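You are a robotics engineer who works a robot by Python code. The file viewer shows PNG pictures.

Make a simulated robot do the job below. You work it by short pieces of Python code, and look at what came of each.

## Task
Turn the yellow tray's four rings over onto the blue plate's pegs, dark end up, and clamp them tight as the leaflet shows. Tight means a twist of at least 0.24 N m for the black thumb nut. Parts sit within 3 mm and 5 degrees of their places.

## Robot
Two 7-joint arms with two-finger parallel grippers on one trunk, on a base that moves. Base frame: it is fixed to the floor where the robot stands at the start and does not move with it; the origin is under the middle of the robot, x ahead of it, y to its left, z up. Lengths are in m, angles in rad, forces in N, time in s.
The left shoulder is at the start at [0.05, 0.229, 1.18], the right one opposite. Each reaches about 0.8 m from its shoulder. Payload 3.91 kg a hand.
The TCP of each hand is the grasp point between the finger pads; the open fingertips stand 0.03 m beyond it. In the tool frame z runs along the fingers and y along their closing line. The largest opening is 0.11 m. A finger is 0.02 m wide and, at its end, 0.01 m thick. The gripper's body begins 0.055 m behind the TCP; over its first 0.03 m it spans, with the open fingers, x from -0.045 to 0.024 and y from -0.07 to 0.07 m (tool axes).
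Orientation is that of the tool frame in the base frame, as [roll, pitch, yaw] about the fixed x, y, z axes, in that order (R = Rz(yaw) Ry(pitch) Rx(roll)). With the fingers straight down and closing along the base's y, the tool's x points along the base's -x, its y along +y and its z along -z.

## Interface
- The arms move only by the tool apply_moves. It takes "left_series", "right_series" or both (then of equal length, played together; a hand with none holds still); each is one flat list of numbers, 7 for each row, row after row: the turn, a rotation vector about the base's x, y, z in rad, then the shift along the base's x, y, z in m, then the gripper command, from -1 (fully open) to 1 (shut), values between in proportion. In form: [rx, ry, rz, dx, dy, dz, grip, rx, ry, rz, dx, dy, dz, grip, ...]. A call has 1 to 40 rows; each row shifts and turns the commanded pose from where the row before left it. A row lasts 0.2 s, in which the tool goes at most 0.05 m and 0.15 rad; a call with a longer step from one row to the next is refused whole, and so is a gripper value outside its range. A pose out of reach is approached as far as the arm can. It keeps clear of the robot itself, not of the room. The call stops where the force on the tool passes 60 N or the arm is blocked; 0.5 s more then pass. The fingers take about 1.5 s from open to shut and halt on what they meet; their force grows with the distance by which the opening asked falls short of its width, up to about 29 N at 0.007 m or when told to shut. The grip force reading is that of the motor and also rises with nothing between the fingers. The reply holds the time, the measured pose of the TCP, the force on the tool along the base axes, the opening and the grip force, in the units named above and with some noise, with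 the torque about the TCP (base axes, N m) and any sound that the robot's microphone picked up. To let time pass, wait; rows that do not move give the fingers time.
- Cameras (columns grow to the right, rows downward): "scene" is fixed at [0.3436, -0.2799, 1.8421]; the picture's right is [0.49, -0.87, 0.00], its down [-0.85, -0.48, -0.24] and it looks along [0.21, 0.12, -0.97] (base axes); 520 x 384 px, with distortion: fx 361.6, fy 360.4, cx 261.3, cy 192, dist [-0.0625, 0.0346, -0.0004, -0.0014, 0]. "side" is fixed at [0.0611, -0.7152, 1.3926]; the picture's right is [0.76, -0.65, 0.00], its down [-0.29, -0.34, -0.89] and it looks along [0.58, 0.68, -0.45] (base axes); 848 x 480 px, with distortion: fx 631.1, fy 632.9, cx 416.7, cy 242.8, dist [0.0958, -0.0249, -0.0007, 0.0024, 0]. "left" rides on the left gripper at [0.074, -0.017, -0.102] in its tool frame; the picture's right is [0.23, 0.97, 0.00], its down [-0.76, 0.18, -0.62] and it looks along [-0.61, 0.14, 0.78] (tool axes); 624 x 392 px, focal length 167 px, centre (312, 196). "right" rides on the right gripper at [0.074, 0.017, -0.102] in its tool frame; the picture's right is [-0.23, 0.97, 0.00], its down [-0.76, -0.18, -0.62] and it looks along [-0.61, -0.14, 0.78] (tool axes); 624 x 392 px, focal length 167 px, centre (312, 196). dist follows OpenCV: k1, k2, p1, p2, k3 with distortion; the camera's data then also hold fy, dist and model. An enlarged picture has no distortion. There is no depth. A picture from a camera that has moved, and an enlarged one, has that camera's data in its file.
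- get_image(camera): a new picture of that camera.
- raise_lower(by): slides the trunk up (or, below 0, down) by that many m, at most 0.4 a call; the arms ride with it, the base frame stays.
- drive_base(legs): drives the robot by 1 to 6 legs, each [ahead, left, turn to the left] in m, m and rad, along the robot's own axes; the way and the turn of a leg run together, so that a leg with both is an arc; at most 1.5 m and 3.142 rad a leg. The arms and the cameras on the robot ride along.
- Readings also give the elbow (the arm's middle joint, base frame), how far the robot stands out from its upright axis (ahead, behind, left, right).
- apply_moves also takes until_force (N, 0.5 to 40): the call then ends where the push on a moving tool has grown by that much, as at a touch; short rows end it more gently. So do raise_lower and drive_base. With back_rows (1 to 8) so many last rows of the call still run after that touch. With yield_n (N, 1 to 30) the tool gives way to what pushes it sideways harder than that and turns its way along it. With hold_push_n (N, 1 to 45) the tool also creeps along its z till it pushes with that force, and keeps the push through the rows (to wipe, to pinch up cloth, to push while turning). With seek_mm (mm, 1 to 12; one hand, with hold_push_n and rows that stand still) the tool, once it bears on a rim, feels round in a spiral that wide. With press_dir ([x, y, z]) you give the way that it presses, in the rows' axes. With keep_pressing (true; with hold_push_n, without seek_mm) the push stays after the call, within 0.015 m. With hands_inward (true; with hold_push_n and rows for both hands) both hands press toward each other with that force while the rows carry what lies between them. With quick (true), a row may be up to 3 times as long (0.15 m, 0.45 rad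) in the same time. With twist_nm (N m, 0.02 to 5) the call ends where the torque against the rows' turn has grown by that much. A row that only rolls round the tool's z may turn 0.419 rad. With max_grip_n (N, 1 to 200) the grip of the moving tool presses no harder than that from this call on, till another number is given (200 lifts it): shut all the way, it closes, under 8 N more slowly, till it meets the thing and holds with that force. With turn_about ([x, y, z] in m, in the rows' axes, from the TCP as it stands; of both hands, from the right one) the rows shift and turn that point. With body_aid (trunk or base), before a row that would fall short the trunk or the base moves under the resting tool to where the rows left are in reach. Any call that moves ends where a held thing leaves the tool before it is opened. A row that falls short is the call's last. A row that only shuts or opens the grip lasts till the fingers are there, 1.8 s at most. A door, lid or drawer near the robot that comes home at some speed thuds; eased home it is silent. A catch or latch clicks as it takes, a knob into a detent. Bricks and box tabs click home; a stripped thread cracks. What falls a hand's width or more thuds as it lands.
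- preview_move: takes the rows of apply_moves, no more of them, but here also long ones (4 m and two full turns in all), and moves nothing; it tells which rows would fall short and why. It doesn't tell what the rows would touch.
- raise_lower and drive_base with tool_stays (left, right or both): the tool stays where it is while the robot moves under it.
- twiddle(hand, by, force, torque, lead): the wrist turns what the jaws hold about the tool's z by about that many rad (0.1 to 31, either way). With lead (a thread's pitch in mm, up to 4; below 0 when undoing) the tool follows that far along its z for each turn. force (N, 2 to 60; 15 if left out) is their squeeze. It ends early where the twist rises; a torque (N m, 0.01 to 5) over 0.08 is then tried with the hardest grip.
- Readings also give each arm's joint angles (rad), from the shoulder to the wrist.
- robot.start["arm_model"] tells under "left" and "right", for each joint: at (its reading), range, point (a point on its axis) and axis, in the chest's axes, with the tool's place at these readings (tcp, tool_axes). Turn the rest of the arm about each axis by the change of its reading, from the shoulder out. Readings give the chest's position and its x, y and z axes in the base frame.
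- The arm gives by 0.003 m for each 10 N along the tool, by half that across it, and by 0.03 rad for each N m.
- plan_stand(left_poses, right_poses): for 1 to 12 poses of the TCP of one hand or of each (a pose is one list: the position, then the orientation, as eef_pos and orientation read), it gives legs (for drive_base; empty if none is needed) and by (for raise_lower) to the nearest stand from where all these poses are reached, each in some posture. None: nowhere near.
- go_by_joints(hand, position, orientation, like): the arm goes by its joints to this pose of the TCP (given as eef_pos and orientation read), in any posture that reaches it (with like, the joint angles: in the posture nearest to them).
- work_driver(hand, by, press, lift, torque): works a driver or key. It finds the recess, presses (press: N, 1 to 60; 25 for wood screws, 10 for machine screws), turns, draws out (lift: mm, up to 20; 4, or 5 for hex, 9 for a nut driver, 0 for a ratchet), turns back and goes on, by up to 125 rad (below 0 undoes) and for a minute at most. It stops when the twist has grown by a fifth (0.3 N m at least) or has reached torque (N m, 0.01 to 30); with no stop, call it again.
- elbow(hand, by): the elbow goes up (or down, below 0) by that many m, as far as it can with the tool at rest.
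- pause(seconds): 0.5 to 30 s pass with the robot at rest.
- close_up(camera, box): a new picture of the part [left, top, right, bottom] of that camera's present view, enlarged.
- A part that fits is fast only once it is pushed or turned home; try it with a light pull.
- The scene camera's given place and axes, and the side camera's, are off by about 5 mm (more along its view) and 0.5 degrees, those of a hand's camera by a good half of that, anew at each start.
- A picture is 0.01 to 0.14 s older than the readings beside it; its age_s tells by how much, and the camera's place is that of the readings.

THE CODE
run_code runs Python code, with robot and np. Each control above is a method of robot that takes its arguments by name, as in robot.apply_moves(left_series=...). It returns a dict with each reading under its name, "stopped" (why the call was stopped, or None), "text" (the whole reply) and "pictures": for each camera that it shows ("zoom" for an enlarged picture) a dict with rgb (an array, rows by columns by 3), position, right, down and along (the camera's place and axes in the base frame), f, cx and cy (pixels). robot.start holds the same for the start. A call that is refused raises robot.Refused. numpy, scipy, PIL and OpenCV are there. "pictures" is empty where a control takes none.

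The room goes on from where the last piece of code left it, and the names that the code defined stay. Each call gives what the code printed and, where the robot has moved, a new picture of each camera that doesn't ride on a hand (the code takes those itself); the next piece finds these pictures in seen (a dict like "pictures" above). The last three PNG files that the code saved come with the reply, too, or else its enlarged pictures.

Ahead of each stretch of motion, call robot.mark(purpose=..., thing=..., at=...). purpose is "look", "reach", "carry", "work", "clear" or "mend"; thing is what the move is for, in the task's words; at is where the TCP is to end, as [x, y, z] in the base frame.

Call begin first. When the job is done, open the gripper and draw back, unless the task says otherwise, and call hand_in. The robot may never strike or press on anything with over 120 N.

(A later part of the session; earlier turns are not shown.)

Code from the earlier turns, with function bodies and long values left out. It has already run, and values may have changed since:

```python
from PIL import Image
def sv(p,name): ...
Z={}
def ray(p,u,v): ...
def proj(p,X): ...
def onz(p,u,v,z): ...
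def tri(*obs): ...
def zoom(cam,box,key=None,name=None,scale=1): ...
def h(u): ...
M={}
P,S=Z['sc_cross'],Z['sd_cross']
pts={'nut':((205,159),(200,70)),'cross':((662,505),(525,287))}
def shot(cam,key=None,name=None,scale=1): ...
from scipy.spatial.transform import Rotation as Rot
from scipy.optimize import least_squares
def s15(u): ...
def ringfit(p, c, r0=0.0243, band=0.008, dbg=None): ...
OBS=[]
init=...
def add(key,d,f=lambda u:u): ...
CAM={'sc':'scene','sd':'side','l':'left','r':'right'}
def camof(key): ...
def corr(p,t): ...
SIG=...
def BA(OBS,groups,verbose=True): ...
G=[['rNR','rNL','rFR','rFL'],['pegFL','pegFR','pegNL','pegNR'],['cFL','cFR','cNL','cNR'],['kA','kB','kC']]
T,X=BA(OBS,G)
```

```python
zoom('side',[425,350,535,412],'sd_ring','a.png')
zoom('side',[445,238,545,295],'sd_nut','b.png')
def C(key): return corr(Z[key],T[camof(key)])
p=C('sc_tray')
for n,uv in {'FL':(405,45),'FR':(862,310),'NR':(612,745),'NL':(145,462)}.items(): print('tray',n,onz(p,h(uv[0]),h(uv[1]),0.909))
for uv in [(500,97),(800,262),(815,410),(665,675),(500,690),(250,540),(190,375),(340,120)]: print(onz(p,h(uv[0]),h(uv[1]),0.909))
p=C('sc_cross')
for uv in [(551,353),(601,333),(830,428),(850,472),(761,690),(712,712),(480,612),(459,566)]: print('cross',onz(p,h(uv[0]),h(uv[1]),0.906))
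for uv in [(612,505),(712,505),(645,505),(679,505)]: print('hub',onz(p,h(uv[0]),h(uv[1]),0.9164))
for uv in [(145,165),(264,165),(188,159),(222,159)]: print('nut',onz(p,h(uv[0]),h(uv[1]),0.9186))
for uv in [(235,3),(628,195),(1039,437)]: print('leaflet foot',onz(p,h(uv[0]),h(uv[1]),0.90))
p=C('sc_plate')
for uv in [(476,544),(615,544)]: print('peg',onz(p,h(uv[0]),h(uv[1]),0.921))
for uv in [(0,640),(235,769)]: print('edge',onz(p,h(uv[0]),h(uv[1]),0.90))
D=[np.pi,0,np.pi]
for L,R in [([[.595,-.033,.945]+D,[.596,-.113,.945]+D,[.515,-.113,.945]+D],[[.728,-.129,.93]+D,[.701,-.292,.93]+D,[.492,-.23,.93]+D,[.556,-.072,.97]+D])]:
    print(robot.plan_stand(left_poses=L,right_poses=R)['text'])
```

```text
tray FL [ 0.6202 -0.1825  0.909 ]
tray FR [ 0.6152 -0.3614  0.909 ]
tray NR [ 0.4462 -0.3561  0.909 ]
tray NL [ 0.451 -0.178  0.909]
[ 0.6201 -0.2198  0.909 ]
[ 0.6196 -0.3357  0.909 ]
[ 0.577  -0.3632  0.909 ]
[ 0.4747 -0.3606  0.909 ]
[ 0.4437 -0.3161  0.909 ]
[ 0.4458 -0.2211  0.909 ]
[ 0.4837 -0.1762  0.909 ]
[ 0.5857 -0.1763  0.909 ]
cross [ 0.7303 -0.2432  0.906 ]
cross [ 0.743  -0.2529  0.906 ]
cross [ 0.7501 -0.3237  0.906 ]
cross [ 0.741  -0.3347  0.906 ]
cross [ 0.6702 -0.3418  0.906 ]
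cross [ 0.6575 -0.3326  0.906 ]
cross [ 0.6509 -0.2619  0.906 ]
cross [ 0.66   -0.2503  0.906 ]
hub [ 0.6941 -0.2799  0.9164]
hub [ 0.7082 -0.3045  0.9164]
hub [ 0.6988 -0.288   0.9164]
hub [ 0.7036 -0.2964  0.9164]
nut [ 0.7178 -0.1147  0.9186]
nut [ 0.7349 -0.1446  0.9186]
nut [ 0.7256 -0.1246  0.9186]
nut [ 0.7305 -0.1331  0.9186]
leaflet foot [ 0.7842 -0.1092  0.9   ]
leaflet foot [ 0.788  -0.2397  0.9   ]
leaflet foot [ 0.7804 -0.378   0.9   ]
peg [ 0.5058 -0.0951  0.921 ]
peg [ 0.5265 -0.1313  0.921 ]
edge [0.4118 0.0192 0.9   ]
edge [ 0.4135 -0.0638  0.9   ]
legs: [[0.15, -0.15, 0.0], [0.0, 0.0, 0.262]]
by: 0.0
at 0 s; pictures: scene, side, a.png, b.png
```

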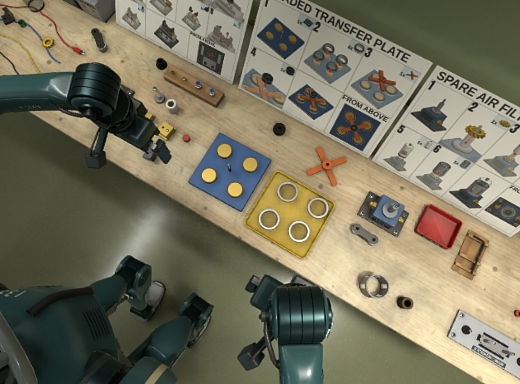

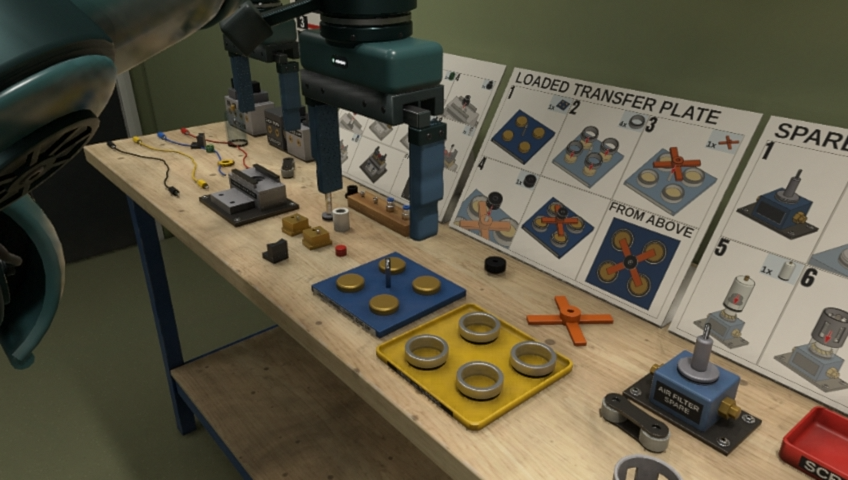

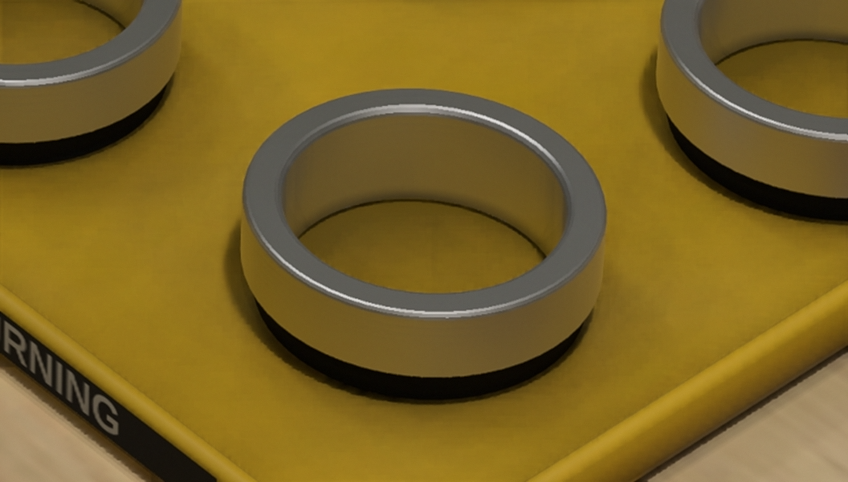

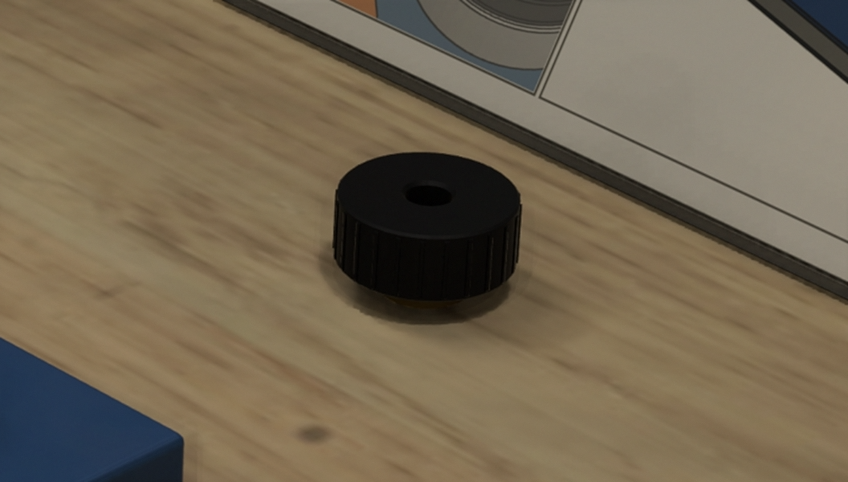

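```python
p=C('sd_ring')
c=X['rNR']; o=p['position']; dv=(o-c)[:2]; dv/=np.linalg.norm(dv)
for r,zs in ((0.0272,[0,-0.012,-0.014]),(0.0255,[-0.018,-0.019,-0.02])):
    for z in zs: print(r,z,proj(p,[c[0]+r*dv[0],c[1]+r*dv[1],c[2]+z]))
for z in (-0.018,-0.019,-0.02): print('in',z,proj(p,[c[0]-.0215*dv[0],c[1]-.0215*dv[1],c[2]+z]))
print('ID',np.linalg.norm(onz(p,285,205,c[2]-.001)-onz(p,565,205,c[2]-.001)))
p=C('sd_nut'); c=X['nut']; dv=(o-c)[:2]; dv/=np.linalg.norm(dv)
for z in (0,-0.012,-0.014,-0.016): print('nut',z,proj(p,[c[0]+.017*dv[0],c[1]+.017*dv[1],c[2]+z]))
p=C('sc_all')
ps=dict(robot.start['pictures']['scene'])
for uv in [(165,288),(212,310),(140,262),(205,300)]:
    print(uv,[onz(ps,*uv,z)[:2] for z in (0.08,0.2,0.3)])
pr=Z['right0']
print('shelf', [ (onz(pr,h(446),h(260),z),onz(pr,h(1118),h(101),z)) for z in (0.2,0.3)])
pd=robot.start['pictures']['side']
print('shelf side',[ (onz(pd,172,372,z),onz(pd,243,478,z)) for z in (0.2,0.3)])
print(tri((pd,172,372),(pr,h(1118),h(101))))
AM=robot.start['arm_model']
def fk(hand,q):
    m=AM[hand]; R=np.eye(3); t=np.zeros(3); pts=[]; axs=[]
    for i in range(7):
        a=np.array(m['axis'][i]); a=a/np.linalg.norm(a); pt=np.array(m['point'][i])
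        pts.append(R@pt+t); axs.append(R@a)
        Ri=Rot.from_rotvec(a*(q[i]-m['at'][i])).as_matrix()
        t=R@(pt-Ri@pt)+t; R=R@Ri
    return R@np.array(m['tcp'])+t, R@np.array(m['tool_axes']).T, np.array(pts),np.array(axs)
def ik(hand,p,R,q0,it=100,w=0.0):
    q=np.array(q0,float); rg=np.array(AM[hand]['range']); mid=rg.mean(1); sp=rg[:,1]-rg[:,0]
    for _ in range(it):
        t,Rc,pts,axs=fk(hand,q)
        e=np.r_[p-t,0.3*Rot.from_matrix(R@Rc.T).as_rotvec()]
        J=np.r_[np.cross(axs,t-pts).T,0.3*axs.T]
        Ji=J.T@np.linalg.inv(J@J.T+1e-4*np.eye(6))
        x=2*(q-mid)/sp
        dq=Ji@e+w*(np.eye(7)-Ji@J)@(-x**5)
        q=np.clip(q+dq/max(1,abs(dq).max()/0.2),rg[:,0]+.01,rg[:,1]-.01)
        if np.linalg.norm(e)<1e-4 and w==0: break
    return q,np.linalg.norm(e)
print(fk('left',AM['left']['at'])[:2])
```

```text
0.0272 0 [[417.867 316.883]]
0.0272 -0.012 [[414.679  380.9182]]
0.0272 -0.014 [[414.1522 391.4988]]
0.0255 -0.018 [[413.4821 404.9595]]
0.0255 -0.019 [[413.2208 410.2079]]
0.0255 -0.02 [[412.9598 415.4499]]
in -0.018 [[423.3852 206.0408]]
in -0.019 [[423.1323 211.1206]]
in -0.02 [[422.8797 216.1945]]
ID 0.0425547310476347
nut 0 [[427.2084 237.512 ]]
nut -0.012 [[423.9066 294.444 ]]
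nut -0.014 [[423.3598 303.8728]]
nut -0.016 [[422.814  313.2847]]
(165, 288) [array([0.0958, 0.1012]), array([0.1127, 0.0752]), array([0.1268, 0.0536])]
(212, 310) [array([ 0.1199, -0.1431]), array([ 0.1351, -0.1524]), array([ 0.1478, -0.1601])]
(140, 262) [array([0.1383, 0.2713]), array([0.1523, 0.2338]), array([0.1639, 0.2025])]
(205, 300) [array([ 0.1419, -0.0914]), array([ 0.1557, -0.1043]), array([ 0.1671, -0.115 ])]
shelf [(array([ 0.4634, -0.9704,  0.2   ]), array([0.498 , 0.9007, 0.2   ])), (array([ 0.4455, -0.913 ,  0.3   ]), array([0.477 , 0.7913, 0.3   ]))]
shelf side [(array([0.497 , 0.9104, 0.2   ]), array([0.4682, 0.3989, 0.2   ])), (array([0.4605, 0.7741, 0.3   ]), array([0.434 , 0.3055, 0.3   ]))]
(array([0.4921, 0.8828, 0.2184]), [0.002660694890266386, 0.002660694890266382])
(array([0.4615, 0.0519, 0.0058]), array([[-1.    , -0.0016,  0.0005],
       [-0.0016,  1.    , -0.0005],
       [-0.0005, -0.0005, -1.    ]]))
at 0 s; pictures: none, as the robot has not moved
```

```python
R0=np.diag([-1.,1,-1])
def Rz(a): return Rot.from_rotvec([0,0,a]).as_matrix()
def Rx(a): return Rot.from_rotvec([a,0,0]).as_matrix()
def Ry(a): return Rot.from_rotvec([0,a,0]).as_matrix()
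def down(yaw): return Rz(np.radians(yaw))@R0
def hoR(hand,roll): return Rx(np.pi/2 if hand=='right' else -np.pi/2)@down(roll)
def simpath(hand,q,poses,chest,w=0.05,n=15):
    out=[]
    for (p1,R1) in poses:
        p0,Ra,_,_=fk(hand,q); p1=np.array(p1)-chest; rv=Rot.from_matrix(R1@Ra.T).as_rotvec(); em=0
        for s in np.linspace(0,1,n+1)[1:]:
            q,e=ik(hand,p0+s*(p1-p0),Rot.from_rotvec(rv*s).as_matrix()@Ra,q,it=8,w=w); em=max(em,e)
        out.append((np.round(q,2),round(em,3),np.round(fk(hand,q)[2][3]+chest,2)))
    return out
chest=np.array([0.17,-0.13,1.18])
H=np.array([0.55,-0.15,1.10])
for yaw in (-45,0,45,90):
    print('right yaw',yaw)
    for o in simpath('right',AM['right']['at'],[([.492,-.23,.94],down(yaw)),(H+[0,-.02,0],hoR('right',yaw)),([.58,-.326,.94],down(yaw)),([.728,-.129,.935],down(yaw)),([.556,-.072,.98],down(yaw))],chest): print('  ',*o)
for yaw in (-90,-45,0,45):
    print('left yaw',yaw)
    for o in simpath('left',AM['left']['at'],[(H+[0,.02,0],hoR('left',yaw)),([.596,-.113,.945],down(yaw)),(H+[0,.02,0],hoR('left',yaw)),([.515,-.033,.945],down(yaw))],chest): print('  ',*o)
zoom('left',[215,130,275,190],'l_f1','a.png',1.3)
zoom('left',[350,160,410,220],'l_f2','b.png',1.3)
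zoom('side',[370,325,480,435],'sd_rim','c.png')
```

```text
right yaw -45
   [-1.14  2.56  0.97  2.23 -1.52  1.04 -0.74] 0.038 [ 0.47 -0.52  1.28]
   [-1.14  2.19  0.98  2.11  0.63  0.59 -2.99] 0.057 [ 0.4  -0.6   1.25]
   [-0.96  2.56  0.61  1.99 -1.26  0.87 -1.31] 0.006 [ 0.45 -0.52  1.32]
   [-1.14  2.56  1.03  1.34 -1.17  1.11 -1.31] 0.282 [ 0.47 -0.52  1.28]
   [-1.14  2.56  1.21  1.84 -1.32  1.17 -0.75] 0.228 [ 0.47 -0.51  1.29]
right yaw 0
   [-1.14  2.56  0.97  2.23 -1.52  1.04 -1.53] 0.038 [ 0.47 -0.52  1.28]
   [-1.14  2.02  1.48  2.3   0.1   0.39 -2.99] 0.192 [ 0.36 -0.63  1.24]
   [-0.98  2.54  0.64  1.99 -1.28  0.9  -2.08] 0.0 [ 0.45 -0.52  1.31]
   [-1.14  2.56  1.03  1.34 -1.18  1.11 -2.1 ] 0.282 [ 0.47 -0.52  1.28]
   [-1.14  2.56  1.22  1.84 -1.32  1.17 -1.53] 0.228 [ 0.47 -0.51  1.29]
right yaw 45
   [-1.14  2.56  0.97  2.23 -1.52  1.04 -2.31] 0.038 [ 0.47 -0.52  1.28]
   [-1.14  1.92  1.88  2.5  -0.37  0.26 -2.99] 0.281 [ 0.33 -0.64  1.24]
   [-1.05  2.48  0.74  1.99 -1.35  0.98 -2.84] 0.011 [ 0.45 -0.54  1.29]
   [-1.14  2.56  1.04  1.34 -1.19  1.11 -2.88] 0.282 [ 0.47 -0.52  1.28]
   [-1.14  2.56  1.22  1.84 -1.32  1.17 -2.32] 0.228 [ 0.47 -0.51  1.29]
right yaw 90
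   [-1.14  2.56  0.98  2.23 -1.52  1.05 -2.99] 0.063 [ 0.47 -0.52  1.28]
   [-1.14  1.85  2.54  2.5  -0.42  0.22 -2.99] 0.447 [ 0.3  -0.65  1.23]
   [-1.14  2.33  1.    2.   -1.46  1.16 -2.99] 0.214 [ 0.43 -0.57  1.26]
   [-1.14  2.56  1.24  1.33 -1.22  1.2  -2.99] 0.415 [ 0.47 -0.51  1.29]
   [-1.14  2.56  1.24  1.84 -1.33  1.19 -2.99] 0.249 [ 0.47 -0.51  1.29]
left yaw -90
   [ 0.5   0.53 -0.53  2.1  -1.31  0.86 -2.99] 0.278 [0.36 0.25 0.95]
   [ 1.48  0.32 -1.61  1.69 -1.66  1.52 -2.99] 0.102 [0.52 0.18 1.15]
   [ 0.44  0.43 -0.44  2.1  -1.4   0.99 -2.99] 0.268 [0.36 0.22 0.93]
   [ 1.46  0.63 -1.61  2.15 -1.71  1.53 -2.99] 0.07 [0.48 0.27 1.15]
left yaw -45
   [ 0.5   0.51 -0.52  2.09 -1.3   0.9  -2.99] 0.049 [0.37 0.24 0.95]
   [ 1.43  0.32 -1.55  1.69 -1.71  1.57 -2.55] 0.0 [0.52 0.18 1.14]
   [ 0.45  0.43 -0.44  2.09 -1.37  1.   -2.99] 0.04 [0.36 0.22 0.93]
   [ 1.31  0.62 -1.45  2.15 -1.77  1.66 -2.43] 0.0 [0.47 0.26 1.11]
left yaw 0
   [ 0.77  0.77 -0.9   2.09 -0.94  0.59 -2.59] 0.0 [0.39 0.3  1.02]
   [ 1.52  0.32 -1.65  1.69 -1.63  1.48 -1.76] 0.0 [0.52 0.18 1.16]
   [ 0.72  0.74 -0.83  2.09 -1.01  0.63 -2.54] 0.0 [0.39 0.3  1.01]
   [ 1.42  0.63 -1.57  2.15 -1.72  1.57 -1.62] 0.0 [0.48 0.27 1.14]
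left yaw 45
   [ 0.93  0.84 -1.1   2.09 -0.71  0.49 -1.98] 0.0 [0.4  0.32 1.06]
   [ 1.64  0.3  -1.8   1.69 -1.53  1.36 -0.97] 0.0 [0.52 0.17 1.2 ]
   [ 0.83  0.8  -0.97  2.09 -0.86  0.55 -1.86] 0.0 [0.4  0.31 1.03]
   [ 1.52  0.63 -1.68  2.15 -1.68  1.48 -0.83] 0.0 [0.48 0.26 1.16]
at 0 s; pictures: a.png, b.png, c.png
```

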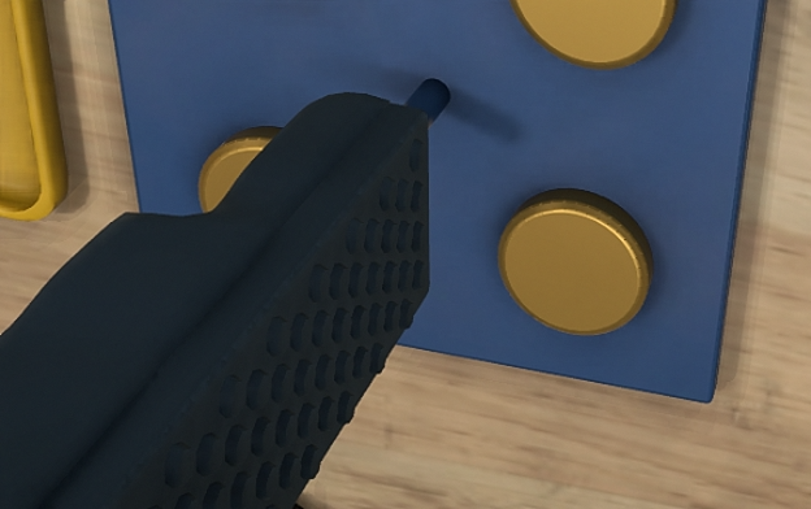

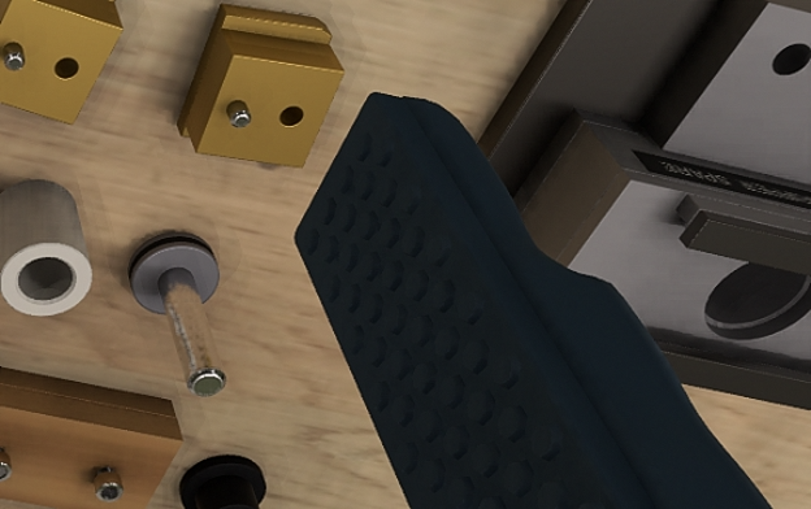

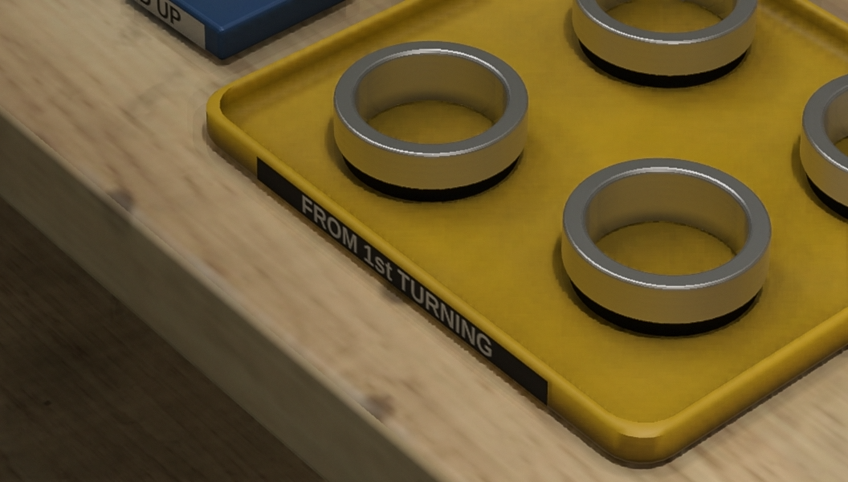

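```python
rng=np.random.default_rng(0)
def margin(hand,q):
    rg=np.array(AM[hand]['range']); return np.minimum(q-rg[:,0],rg[:,1]-q)
def sols(hand,p,R,chest,n=60):
    rg=np.array(AM[hand]['range']); out=[]
    for _ in range(n):
        q,e=ik(hand,np.array(p)-chest,R,rng.uniform(rg[:,0],rg[:,1]),it=60)
        if e<1e-3:
            q,e=ik(hand,np.array(p)-chest,R,q,it=60,w=0.1); q,e=ik(hand,np.array(p)-chest,R,q)
            if e<1e-3 and not any(abs(q-o).max()<0.4 for o in out): out.append(q)
    return out
for yaw in (0,-45,45):
  print(yaw)
  for q in sols('right',[.58,-.236,1.0],down(yaw),chest,40): print(np.round(q,2),round(margin('right',q).min(),2),np.round(fk('right',q)[2][3]+chest,2))
p=C('sd_rim')
for z in (0.907,0.909,0.911): print(z,onz(p,637,432,z))
print('foot',onz(p,637,463,0.8994))
for key,uvs in (('l_f1',[(429,112),(429,290)]),('l_f2',[(371,92),(294,238)])):
    p=Z[key]; Rl=Rot.from_euler('xyz',robot.start['left_orientation']).as_matrix(); pl=np.array(robot.start['left_eef_pos'])
    for uv in uvs:
        o,d=ray(p,(uv[0]+.5)/1.3-.5,(uv[1]+.5)/1.3-.5); o=Rl.T@(o-pl); d=Rl.T@d
        print(key,o,o+d*(0.03-o[2])/d[2])
```

```text
0
[ 1.67  0.61 -1.66  1.93 -1.5   1.51 -1.83] 0.49 [ 0.48 -0.52  1.21]
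[ 1.63  0.61 -1.61  1.93  1.62 -1.55  1.31] 0.46 [ 0.48 -0.52  1.2 ]
-45
[ 1.66  0.61 -1.64  1.93  1.63 -1.53  2.1 ] 0.48 [ 0.48 -0.52  1.2 ]
[ 1.68  0.61 -1.66  1.93 -1.5   1.51 -1.04] 0.49 [ 0.48 -0.52  1.21]
45
[ 1.63  0.61 -1.61  1.93  1.62 -1.55  0.53] 0.46 [ 0.48 -0.52  1.2 ]
[ 1.77  0.6  -1.78  1.93 -1.44  1.43 -2.62] 0.38 [ 0.48 -0.52  1.23]
0.907 [ 0.4503 -0.3529  0.907 ]
0.909 [ 0.4487 -0.3544  0.909 ]
0.911 [ 0.4471 -0.3559  0.911 ]
foot [ 0.4487 -0.3549  0.8994]
l_f1 [ 0.0741 -0.015  -0.1049] [ 0.0119 -0.0546  0.03  ]
l_f1 [ 0.0741 -0.015  -0.1049] [-0.0078 -0.0547  0.03  ]
l_f2 [ 0.0741 -0.015  -0.1049] [0.0119 0.0601 0.03  ]
l_f2 [ 0.0741 -0.015  -0.1049] [-0.0081  0.0603  0.03  ]
at 0 s; pictures: none, as the robot has not moved
```

```python
for i in range(3):
    r=robot.get_image(camera='left'); print(r['text'][:300], list(r.keys())); p=r['pictures']['left']; print(p['position'],p['along'],p['right'])
zoom('right',[215,160,275,220],'r_f1','a.png',1.3)
zoom('right',[350,130,410,190],'r_f2','b.png',1.3)
for c in ('left','right'):
    p=robot.get_image(camera=c)['pictures'][c]
    Rl=Rot.from_euler('xyz',robot.start[c+'_orientation']).as_matrix(); pl=np.array(robot.start[c+'_eef_pos'])
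    print(c,Rl.T@(p['position']-pl),Rl.T@p['right'],Rl.T@p['down'],Rl.T@p['along'])
```

```text
taken ['stopped', 'text', 'taken', 'pictures']
[0.3876 0.0359 1.2903] [ 0.6064  0.143  -0.7822] [-0.2288  0.9735  0.0006]
taken ['stopped', 'text', 'taken', 'pictures']
[0.3876 0.0359 1.2903] [ 0.6064  0.143  -0.7822] [-0.2288  0.9735  0.0006]
taken ['stopped', 'text', 'taken', 'pictures']
[0.3876 0.0359 1.2903] [ 0.6064  0.143  -0.7822] [-0.2288  0.9735  0.0006]
left [ 0.0741 -0.015  -0.1049] [ 0.2272  0.9739 -0.0014] [-0.7624  0.177  -0.6223] [-0.6058  0.1425  0.7827]
right [ 0.0744  0.016  -0.1016] [-0.2275  0.9738 -0.0021] [-0.76   -0.1789 -0.6248] [-0.6088 -0.1404  0.7808]
at 0 s; pictures: a.png, b.png
```

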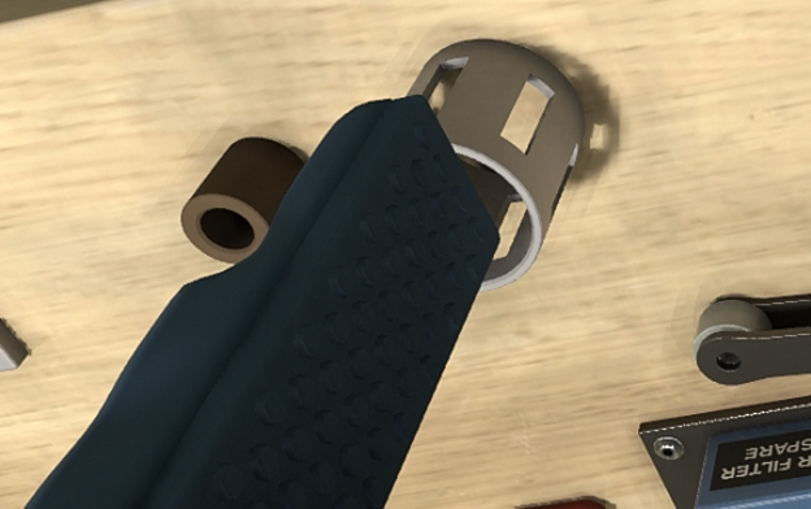

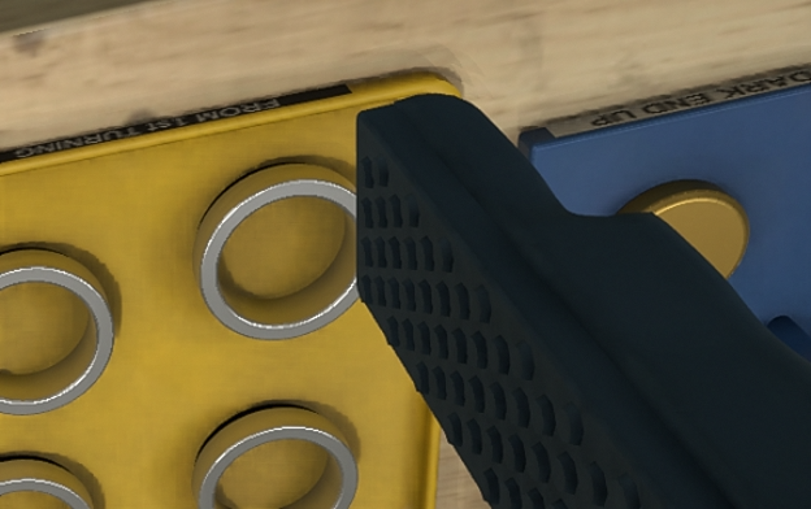

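```python
def s13(u): return (u+.5)/1.3-.5
def pose(r,hand): return np.array(r[hand+'_eef_pos'],float),Rot.from_euler('xyz',r[hand+'_orientation']).as_matrix()
FO=[]  # key, hand, pos, R, opening, sx, sy, u, v
for key,hand,sy,uvs in (('l_f1','left',-1,[(429,112),(429,290)]),('l_f2','left',1,[(371,92),(294,238)]),('r_f1','right',-1,[(424,96),(499,238)]),('r_f2','right',1,[(357,112),(357,290)])):
    pl,Rl=pose(robot.start,hand)
    for sx,uv in zip((1,-1),uvs):
        FO.append((key,hand,pl,Rl,0.1103,sx,sy,s13(uv[0]),s13(uv[1])))
        o,d=ray(Z[key],s13(uv[0]),s13(uv[1])); o=Rl.T@(o-pl); d=Rl.T@d; print(key,o+d*(0.03-o[2])/d[2])
def BA(OBS,groups,verbose=True,extra=None):
    names=sorted({o[1] for o in OBS}); cams=list(SIG)
    X0=[tri(*[(Z[o[0]],o[2],o[3]) for o in OBS if o[1]==n])[0] for n in names]
    def un(x): return {c:x[6*i:6*i+6] for i,c in enumerate(cams)},{n:x[28+3*i:31+3*i] for i,n in enumerate(names)}
    keys={o[0] for o in OBS}|{o[0] for o in FO}
    def res(x):
        T,X=un(x); r=[]; PC={k:corr(Z[k],T[camof(k)]) for k in keys}
        for key,n,u,v in OBS: r+=list((proj(PC[key],X[n])[0]-[u,v])/1.0)
        x0,w,d,dz=x[24:28]
        for key,hand,pl,Rl,op,sx,sy,u,v in FO:
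            r+=list((proj(PC[key],pl+Rl@np.array([x0+sx*(0.01+w),sy*(op/2+d),0.03+dz]))[0]-[u,v])/2.0)
        r+=[x0/0.0005,w/0.0007,d/0.0007,dz/0.0005]
        for c in cams: r+=list(T[c]/np.array(SIG[c]))
        for g in groups:
            z=np.array([X[n][2] for n in g]); r+=list((z-z.mean())/0.0002)
        if extra: r+=extra(X)
        return np.array(r)
    s=least_squares(res,np.r_[np.zeros(28),np.ravel(X0)],loss='soft_l1',x_scale=0.001)
    T,X=un(s.x); sd=np.sqrt(np.diag(np.linalg.inv(s.jac.T@s.jac))); Ts,Xs=un(sd)
    if verbose:
        for c in cams: print(c,T[c],Ts[c])
        print('finger',s.x[24:28])
        for n in names: print(n,X[n],Xs[n])
        rr=s.fun[:2*len(OBS)].reshape(-1,2); print('rms',rr.std(),[(o[0],o[1],np.round(r,1)) for o,r in zip(OBS,rr) if abs(r).max()>1.5])
        print('fing res',np.round(2*s.fun[2*len(OBS):2*len(OBS)+2*len(FO)],1))
    return T,X
T,X=BA(OBS,G)
qr=np.array([1.67,0.61,-1.66,1.93,-1.5,1.51,-1.83])
for yaw in (-90,-45,0):
    print('right yaw',yaw)
    for o in simpath('right',qr,[([.492,-.23,.94],down(yaw)),(H+[0,-.02,0],hoR('right',yaw)),([.58,-.326,.94],down(yaw)),(H+[0,-.02,0],hoR('right',yaw)),([.728,-.129,.935],down(yaw)),([.556,-.072,.98],down(yaw))],chest): print('  ',*o)
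```

```text
l_f1 [ 0.0119 -0.0546  0.03  ]
l_f1 [-0.0078 -0.0547  0.03  ]
l_f2 [0.0119 0.0601 0.03  ]
l_f2 [-0.0081  0.0603  0.03  ]
r_f1 [ 0.0129 -0.058   0.03  ]
r_f1 [-0.0061 -0.0583  0.03  ]
r_f2 [0.0134 0.0535 0.03  ]
r_f2 [-0.0059  0.0535  0.03  ]
scene [ 0.003  -0.0001 -0.0006 -0.0015  0.0073 -0.0073] [0.0042 0.0032 0.0025 0.0034 0.0044 0.0023]
side [-0.0008  0.001   0.0012  0.0013  0.0001  0.0046] [0.0022 0.0024 0.0026 0.002  0.0023 0.0018]
left [-0.0029  0.0001  0.0043 -0.0011 -0.0007  0.0005] [0.0005 0.0008 0.0021 0.0031 0.0027 0.0017]
right [ 0.0023  0.0023  0.0009 -0.0003  0.0039  0.0016] [0.0005 0.0007 0.002  0.0024 0.0028 0.0017]
finger [ 0.0002 -0.0004  0.0009 -0.    ]
cFL [0.6389 0.0081 0.9132] [0.0022 0.0009 0.0029]
cFR [ 0.6394 -0.1551  0.9132] [0.0022 0.0009 0.0029]
cNL [0.4757 0.0071 0.9132] [0.0016 0.0008 0.0029]
cNR [ 0.4775 -0.1561  0.9132] [0.0016 0.0007 0.0029]
cross [ 0.7026 -0.2928  0.917 ] [0.0025 0.0012 0.0029]
kA [ 0.4384 -0.0679  0.9   ] [0.0015 0.0009 0.003 ]
kB [ 0.6443 -0.3061  0.9001] [0.0022 0.0011 0.003 ]
kC [ 0.6745 -0.1542  0.9   ] [0.0023 0.0009 0.003 ]
nut [ 0.7294 -0.13    0.9192] [0.0026 0.001  0.003 ]
pegFL [ 0.5969 -0.0345  0.9238] [0.002  0.0008 0.0028]
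pegFR [ 0.5982 -0.1138  0.9239] [0.002  0.0008 0.0028]
pegNL [ 0.5174 -0.0344  0.9239] [0.0017 0.0007 0.0028]
pegNR [ 0.5181 -0.1144  0.9239] [0.0017 0.0007 0.0028]
rFL [ 0.5823 -0.2366  0.921 ] [0.0019 0.0009 0.0028]
rFR [ 0.5834 -0.3266  0.921 ] [0.002  0.0011 0.0028]
rNL [ 0.4943 -0.2302  0.921 ] [0.0017 0.0009 0.0028]
rNR [ 0.5043 -0.3125  0.921 ] [0.0017 0.001  0.0028]
red [0.5791 0.0795 0.9133] [0.002  0.0011 0.0031]
stud [ 0.5583 -0.0737  0.9619] [0.0019 0.0009 0.0028]
rms 0.47068342604108915 [('sd_plate', 'pegFL', array([-0.2, -1.6])), ('r_all', 'pegNL', array([0.7, 2.1]))]
fing res [-0.7  0.3  0.4  0.9  0.2 -0.  -0.1 -1.4 -1.  -1.2  1.3 -0.3  0.1  1.2 -0.   0.3]
right yaw -90
   [ 1.6   0.63 -1.79  2.23 -1.67  1.4   0.03] 0.0 [ 0.48 -0.53  1.18]
   [ 0.85  0.94 -0.99  2.09 -0.62  0.59 -1.27] 0.0 [ 0.37 -0.6   1.06]
   [ 1.47  0.88 -1.61  1.99 -1.68  1.49 -0.45] 0.0 [ 0.43 -0.59  1.16]
   [ 0.84  0.94 -0.99  2.09 -0.62  0.59 -1.27] 0.0 [ 0.37 -0.6   1.06]
   [ 1.55  0.04 -1.75  0.95 -1.48  1.41 -0.66] 0.0 [ 0.53 -0.35  1.17]
   [ 1.69  0.09 -1.73  1.66 -1.46  1.41 -0.03] 0.0 [ 0.53 -0.37  1.21]
right yaw -45
   [ 1.6   0.63 -1.79  2.23 -1.67  1.4  -0.75] 0.0 [ 0.48 -0.53  1.18]
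   [ 0.82  0.93 -0.96  2.09 -0.65  0.6  -2.03] 0.0 [ 0.37 -0.6   1.05]
   [ 1.43  0.88 -1.57  1.99 -1.7   1.51 -1.24] 0.0 [ 0.43 -0.59  1.15]
   [ 0.8   0.92 -0.93  2.09 -0.68  0.61 -2.01] 0.0 [ 0.37 -0.6   1.05]
   [ 1.53  0.04 -1.71  0.95 -1.52  1.43 -1.44] 0.0 [ 0.53 -0.35  1.17]
   [ 1.69  0.09 -1.72  1.66 -1.47  1.42 -0.81] 0.0 [ 0.53 -0.37  1.21]
right yaw 0
   [ 1.61  0.63 -1.79  2.23 -1.67  1.39 -1.54] 0.0 [ 0.48 -0.53  1.19]
   [ 0.71  0.88 -0.82  2.1  -0.79  0.66 -2.7 ] 0.0 [ 0.37 -0.59  1.03]
   [ 1.3   0.88 -1.41  1.99 -1.75  1.59 -2.04] 0.0 [ 0.43 -0.58  1.13]
   [ 0.63  0.82 -0.71  2.1  -0.89  0.72 -2.62] 0.0 [ 0.36 -0.58  1.01]
   [ 1.47  0.05 -1.59  0.95 -1.64  1.5  -2.23] 0.0 [ 0.53 -0.35  1.15]
   [ 1.67  0.1  -1.71  1.66 -1.48  1.44 -1.59] 0.0 [ 0.53 -0.37  1.21]
at 0 s; pictures: none, as the robot has not moved
```

```python
ST={}
def upd(r,show=True):
    for k,v in r.items():
        if k not in('pictures','text'): ST[k]=v
    if show:
        print('t',r.get('time_s'),'stopped:',r['stopped'])
        for hd in('left','right'):
            if hd+'_eef_pos' in r: print(' ',hd,r[hd+'_eef_pos'],r[hd+'_orientation'],'F',r[hd+'_contact_force'],'M',r[hd+'_moment'],'op',r[hd+'_opening'],'gf',r[hd+'_grip_force'],'q',r.get(hd+'_joint angles'))
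    return r
upd(robot.start,False)
robot.mark(purpose='reach',thing="yellow tray's rings",at=[0.507,-0.473,1.2195])
r=upd(robot.drive_base(legs=[[0.17,-0.13,0.0]])); print(r['text'])
```

```text
t 2.1 stopped: None
  left [0.6276, -0.0767, 1.1856] [-3.141, 0.001, -3.14] F [-0.2, -0.2, -0.1] M [0.01, -0.02, 0.04] op 0.1103 gf 0.0 q [1.99, 0.326, -1.534, 1.421, -1.197, 1.791, -1.997]
  right [0.5035, -0.4708, 1.2183] [-3.14, -0.002, -3.141] F [-0.1, 0.6, -0.8] M [0.04, 0.02, -0.02] op 0.1103 gf 0.1 q [-0.037, 2.161, 0.454, 1.915, -0.876, 1.695, -2.602]
time_s: 2.1
left_eef_pos: [0.6276, -0.0767, 1.1856]
left_orientation: [-3.141, 0.001, -3.14]
left_contact_force: [-0.2, -0.2, -0.1]
left_moment: [0.01, -0.02, 0.04]
left_opening: 0.1103
left_grip_force: 0.0
left_joint angles: [1.99, 0.326, -1.534, 1.421, -1.197, 1.791, -1.997]
left_elbow: [0.4889, 0.1797, 1.3018]
right_eef_pos: [0.5035, -0.4708, 1.2183]
right_orientation: [-3.14, -0.002, -3.141]
right_contact_force: [-0.1, 0.6, -0.8]
right_moment: [0.04, 0.02, -0.02]
right_opening: 0.1103
right_grip_force: 0.1
right_joint angles: [-0.037, 2.161, 0.454, 1.915, -0.876, 1.695, -2.602]
right_elbow: [0.2417, -0.6094, 1.3585]
trunk travel left (down, up): [-0.4, 0.103]
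robot x, y, heading: [0.1666, -0.1262, -0.0]
stands out: [0.507, 0.295, 0.37, 0.556]
chest position: [0.1664, -0.1285, 1.1811]
chest axes: [[1.0, -0.0001, -0.0002], [0.0001, 1.0, 0.0003], [0.0002, -0.0003, 1.0]]
at 2 s; pictures: scene, side
```

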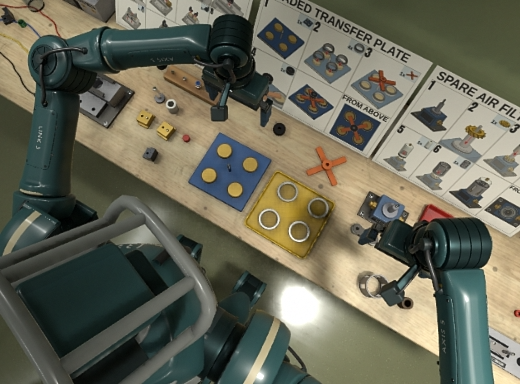

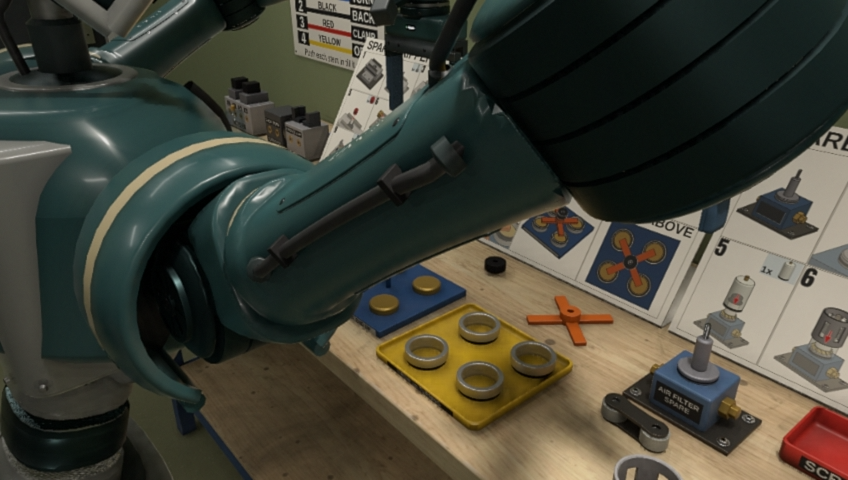

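```python
def box_around(cam,pts,m=10):
    p=corr(robot.get_image(camera=cam)['pictures'][cam],T[cam]); uv=proj(p,np.array(pts))
    H_,W_=p['rgb'].shape[:2]
    return [int(max(0,uv[:,0].min()-m)),int(max(0,uv[:,1].min()-m)),int(min(W_,uv[:,0].max()+m)),int(min(H_,uv[:,1].max()+m))]
def look(cam,pts,key,name=None,m=10,scale=1.5):
    return zoom(cam,box_around(cam,pts,m),key,name,scale)
def sq(c,r): return [np.array(c)+[a*r,b*r,0] for a in(-1,1) for b in (-1,1)]
look('left',[X[k] for k in('cFL','cFR','cNL','cNR')],'l_plate1','a.png')
look('left',sum([sq(X[k],.03) for k in('rFL','rFR','rNL','rNR')],[]),'l_tray1','b.png',m=3)
look('right',sum([sq(X[k],.03) for k in('rFL','rFR','rNL','rNR')],[]),'r_tray1','c.png',m=3)
for key,ks in (('l_plate1',['pegFL','pegFR','pegNL','pegNR','cFL','cFR','cNL','cNR','stud']),('l_tray1',['rFL','rFR','rNL','rNR']),('r_tray1',['rFL','rFR','rNL','rNR'])):
    print(key,Z[key]['position'],Z[key]['f'],{k:np.round((proj(C(key),X[k])[0]+.5)*1.5-.5) for k in ks})
```

```text
l_plate1 [ 0.5537 -0.0932  1.2901] 489.2 {'pegFL': array([502., 430.]), 'pegFR': array([320., 383.]), 'pegNL': array([573., 187.]), 'pegNR': array([358., 119.]), 'cFL': array([555., 546.]), 'cFR': array([216., 461.]), 'cNL': array([723.,  69.]), 'cNR': array([257., -92.]), 'stud': array([445., 296.])}
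l_tray1 [ 0.5537 -0.0932  1.2901] 771.1 {'rFL': array([741., 391.]), 'rFR': array([337., 282.]), 'rNL': array([ 738., -165.]), 'rNR': array([ 295., -239.])}
r_tray1 [ 0.4296 -0.4563  1.3224] 624.3 {'rFL': array([532., 432.]), 'rFR': array([301., 487.]), 'rNL': array([596., 159.]), 'rNR': array([345., 257.])}
at 2 s; pictures: a.png, b.png, c.png
```

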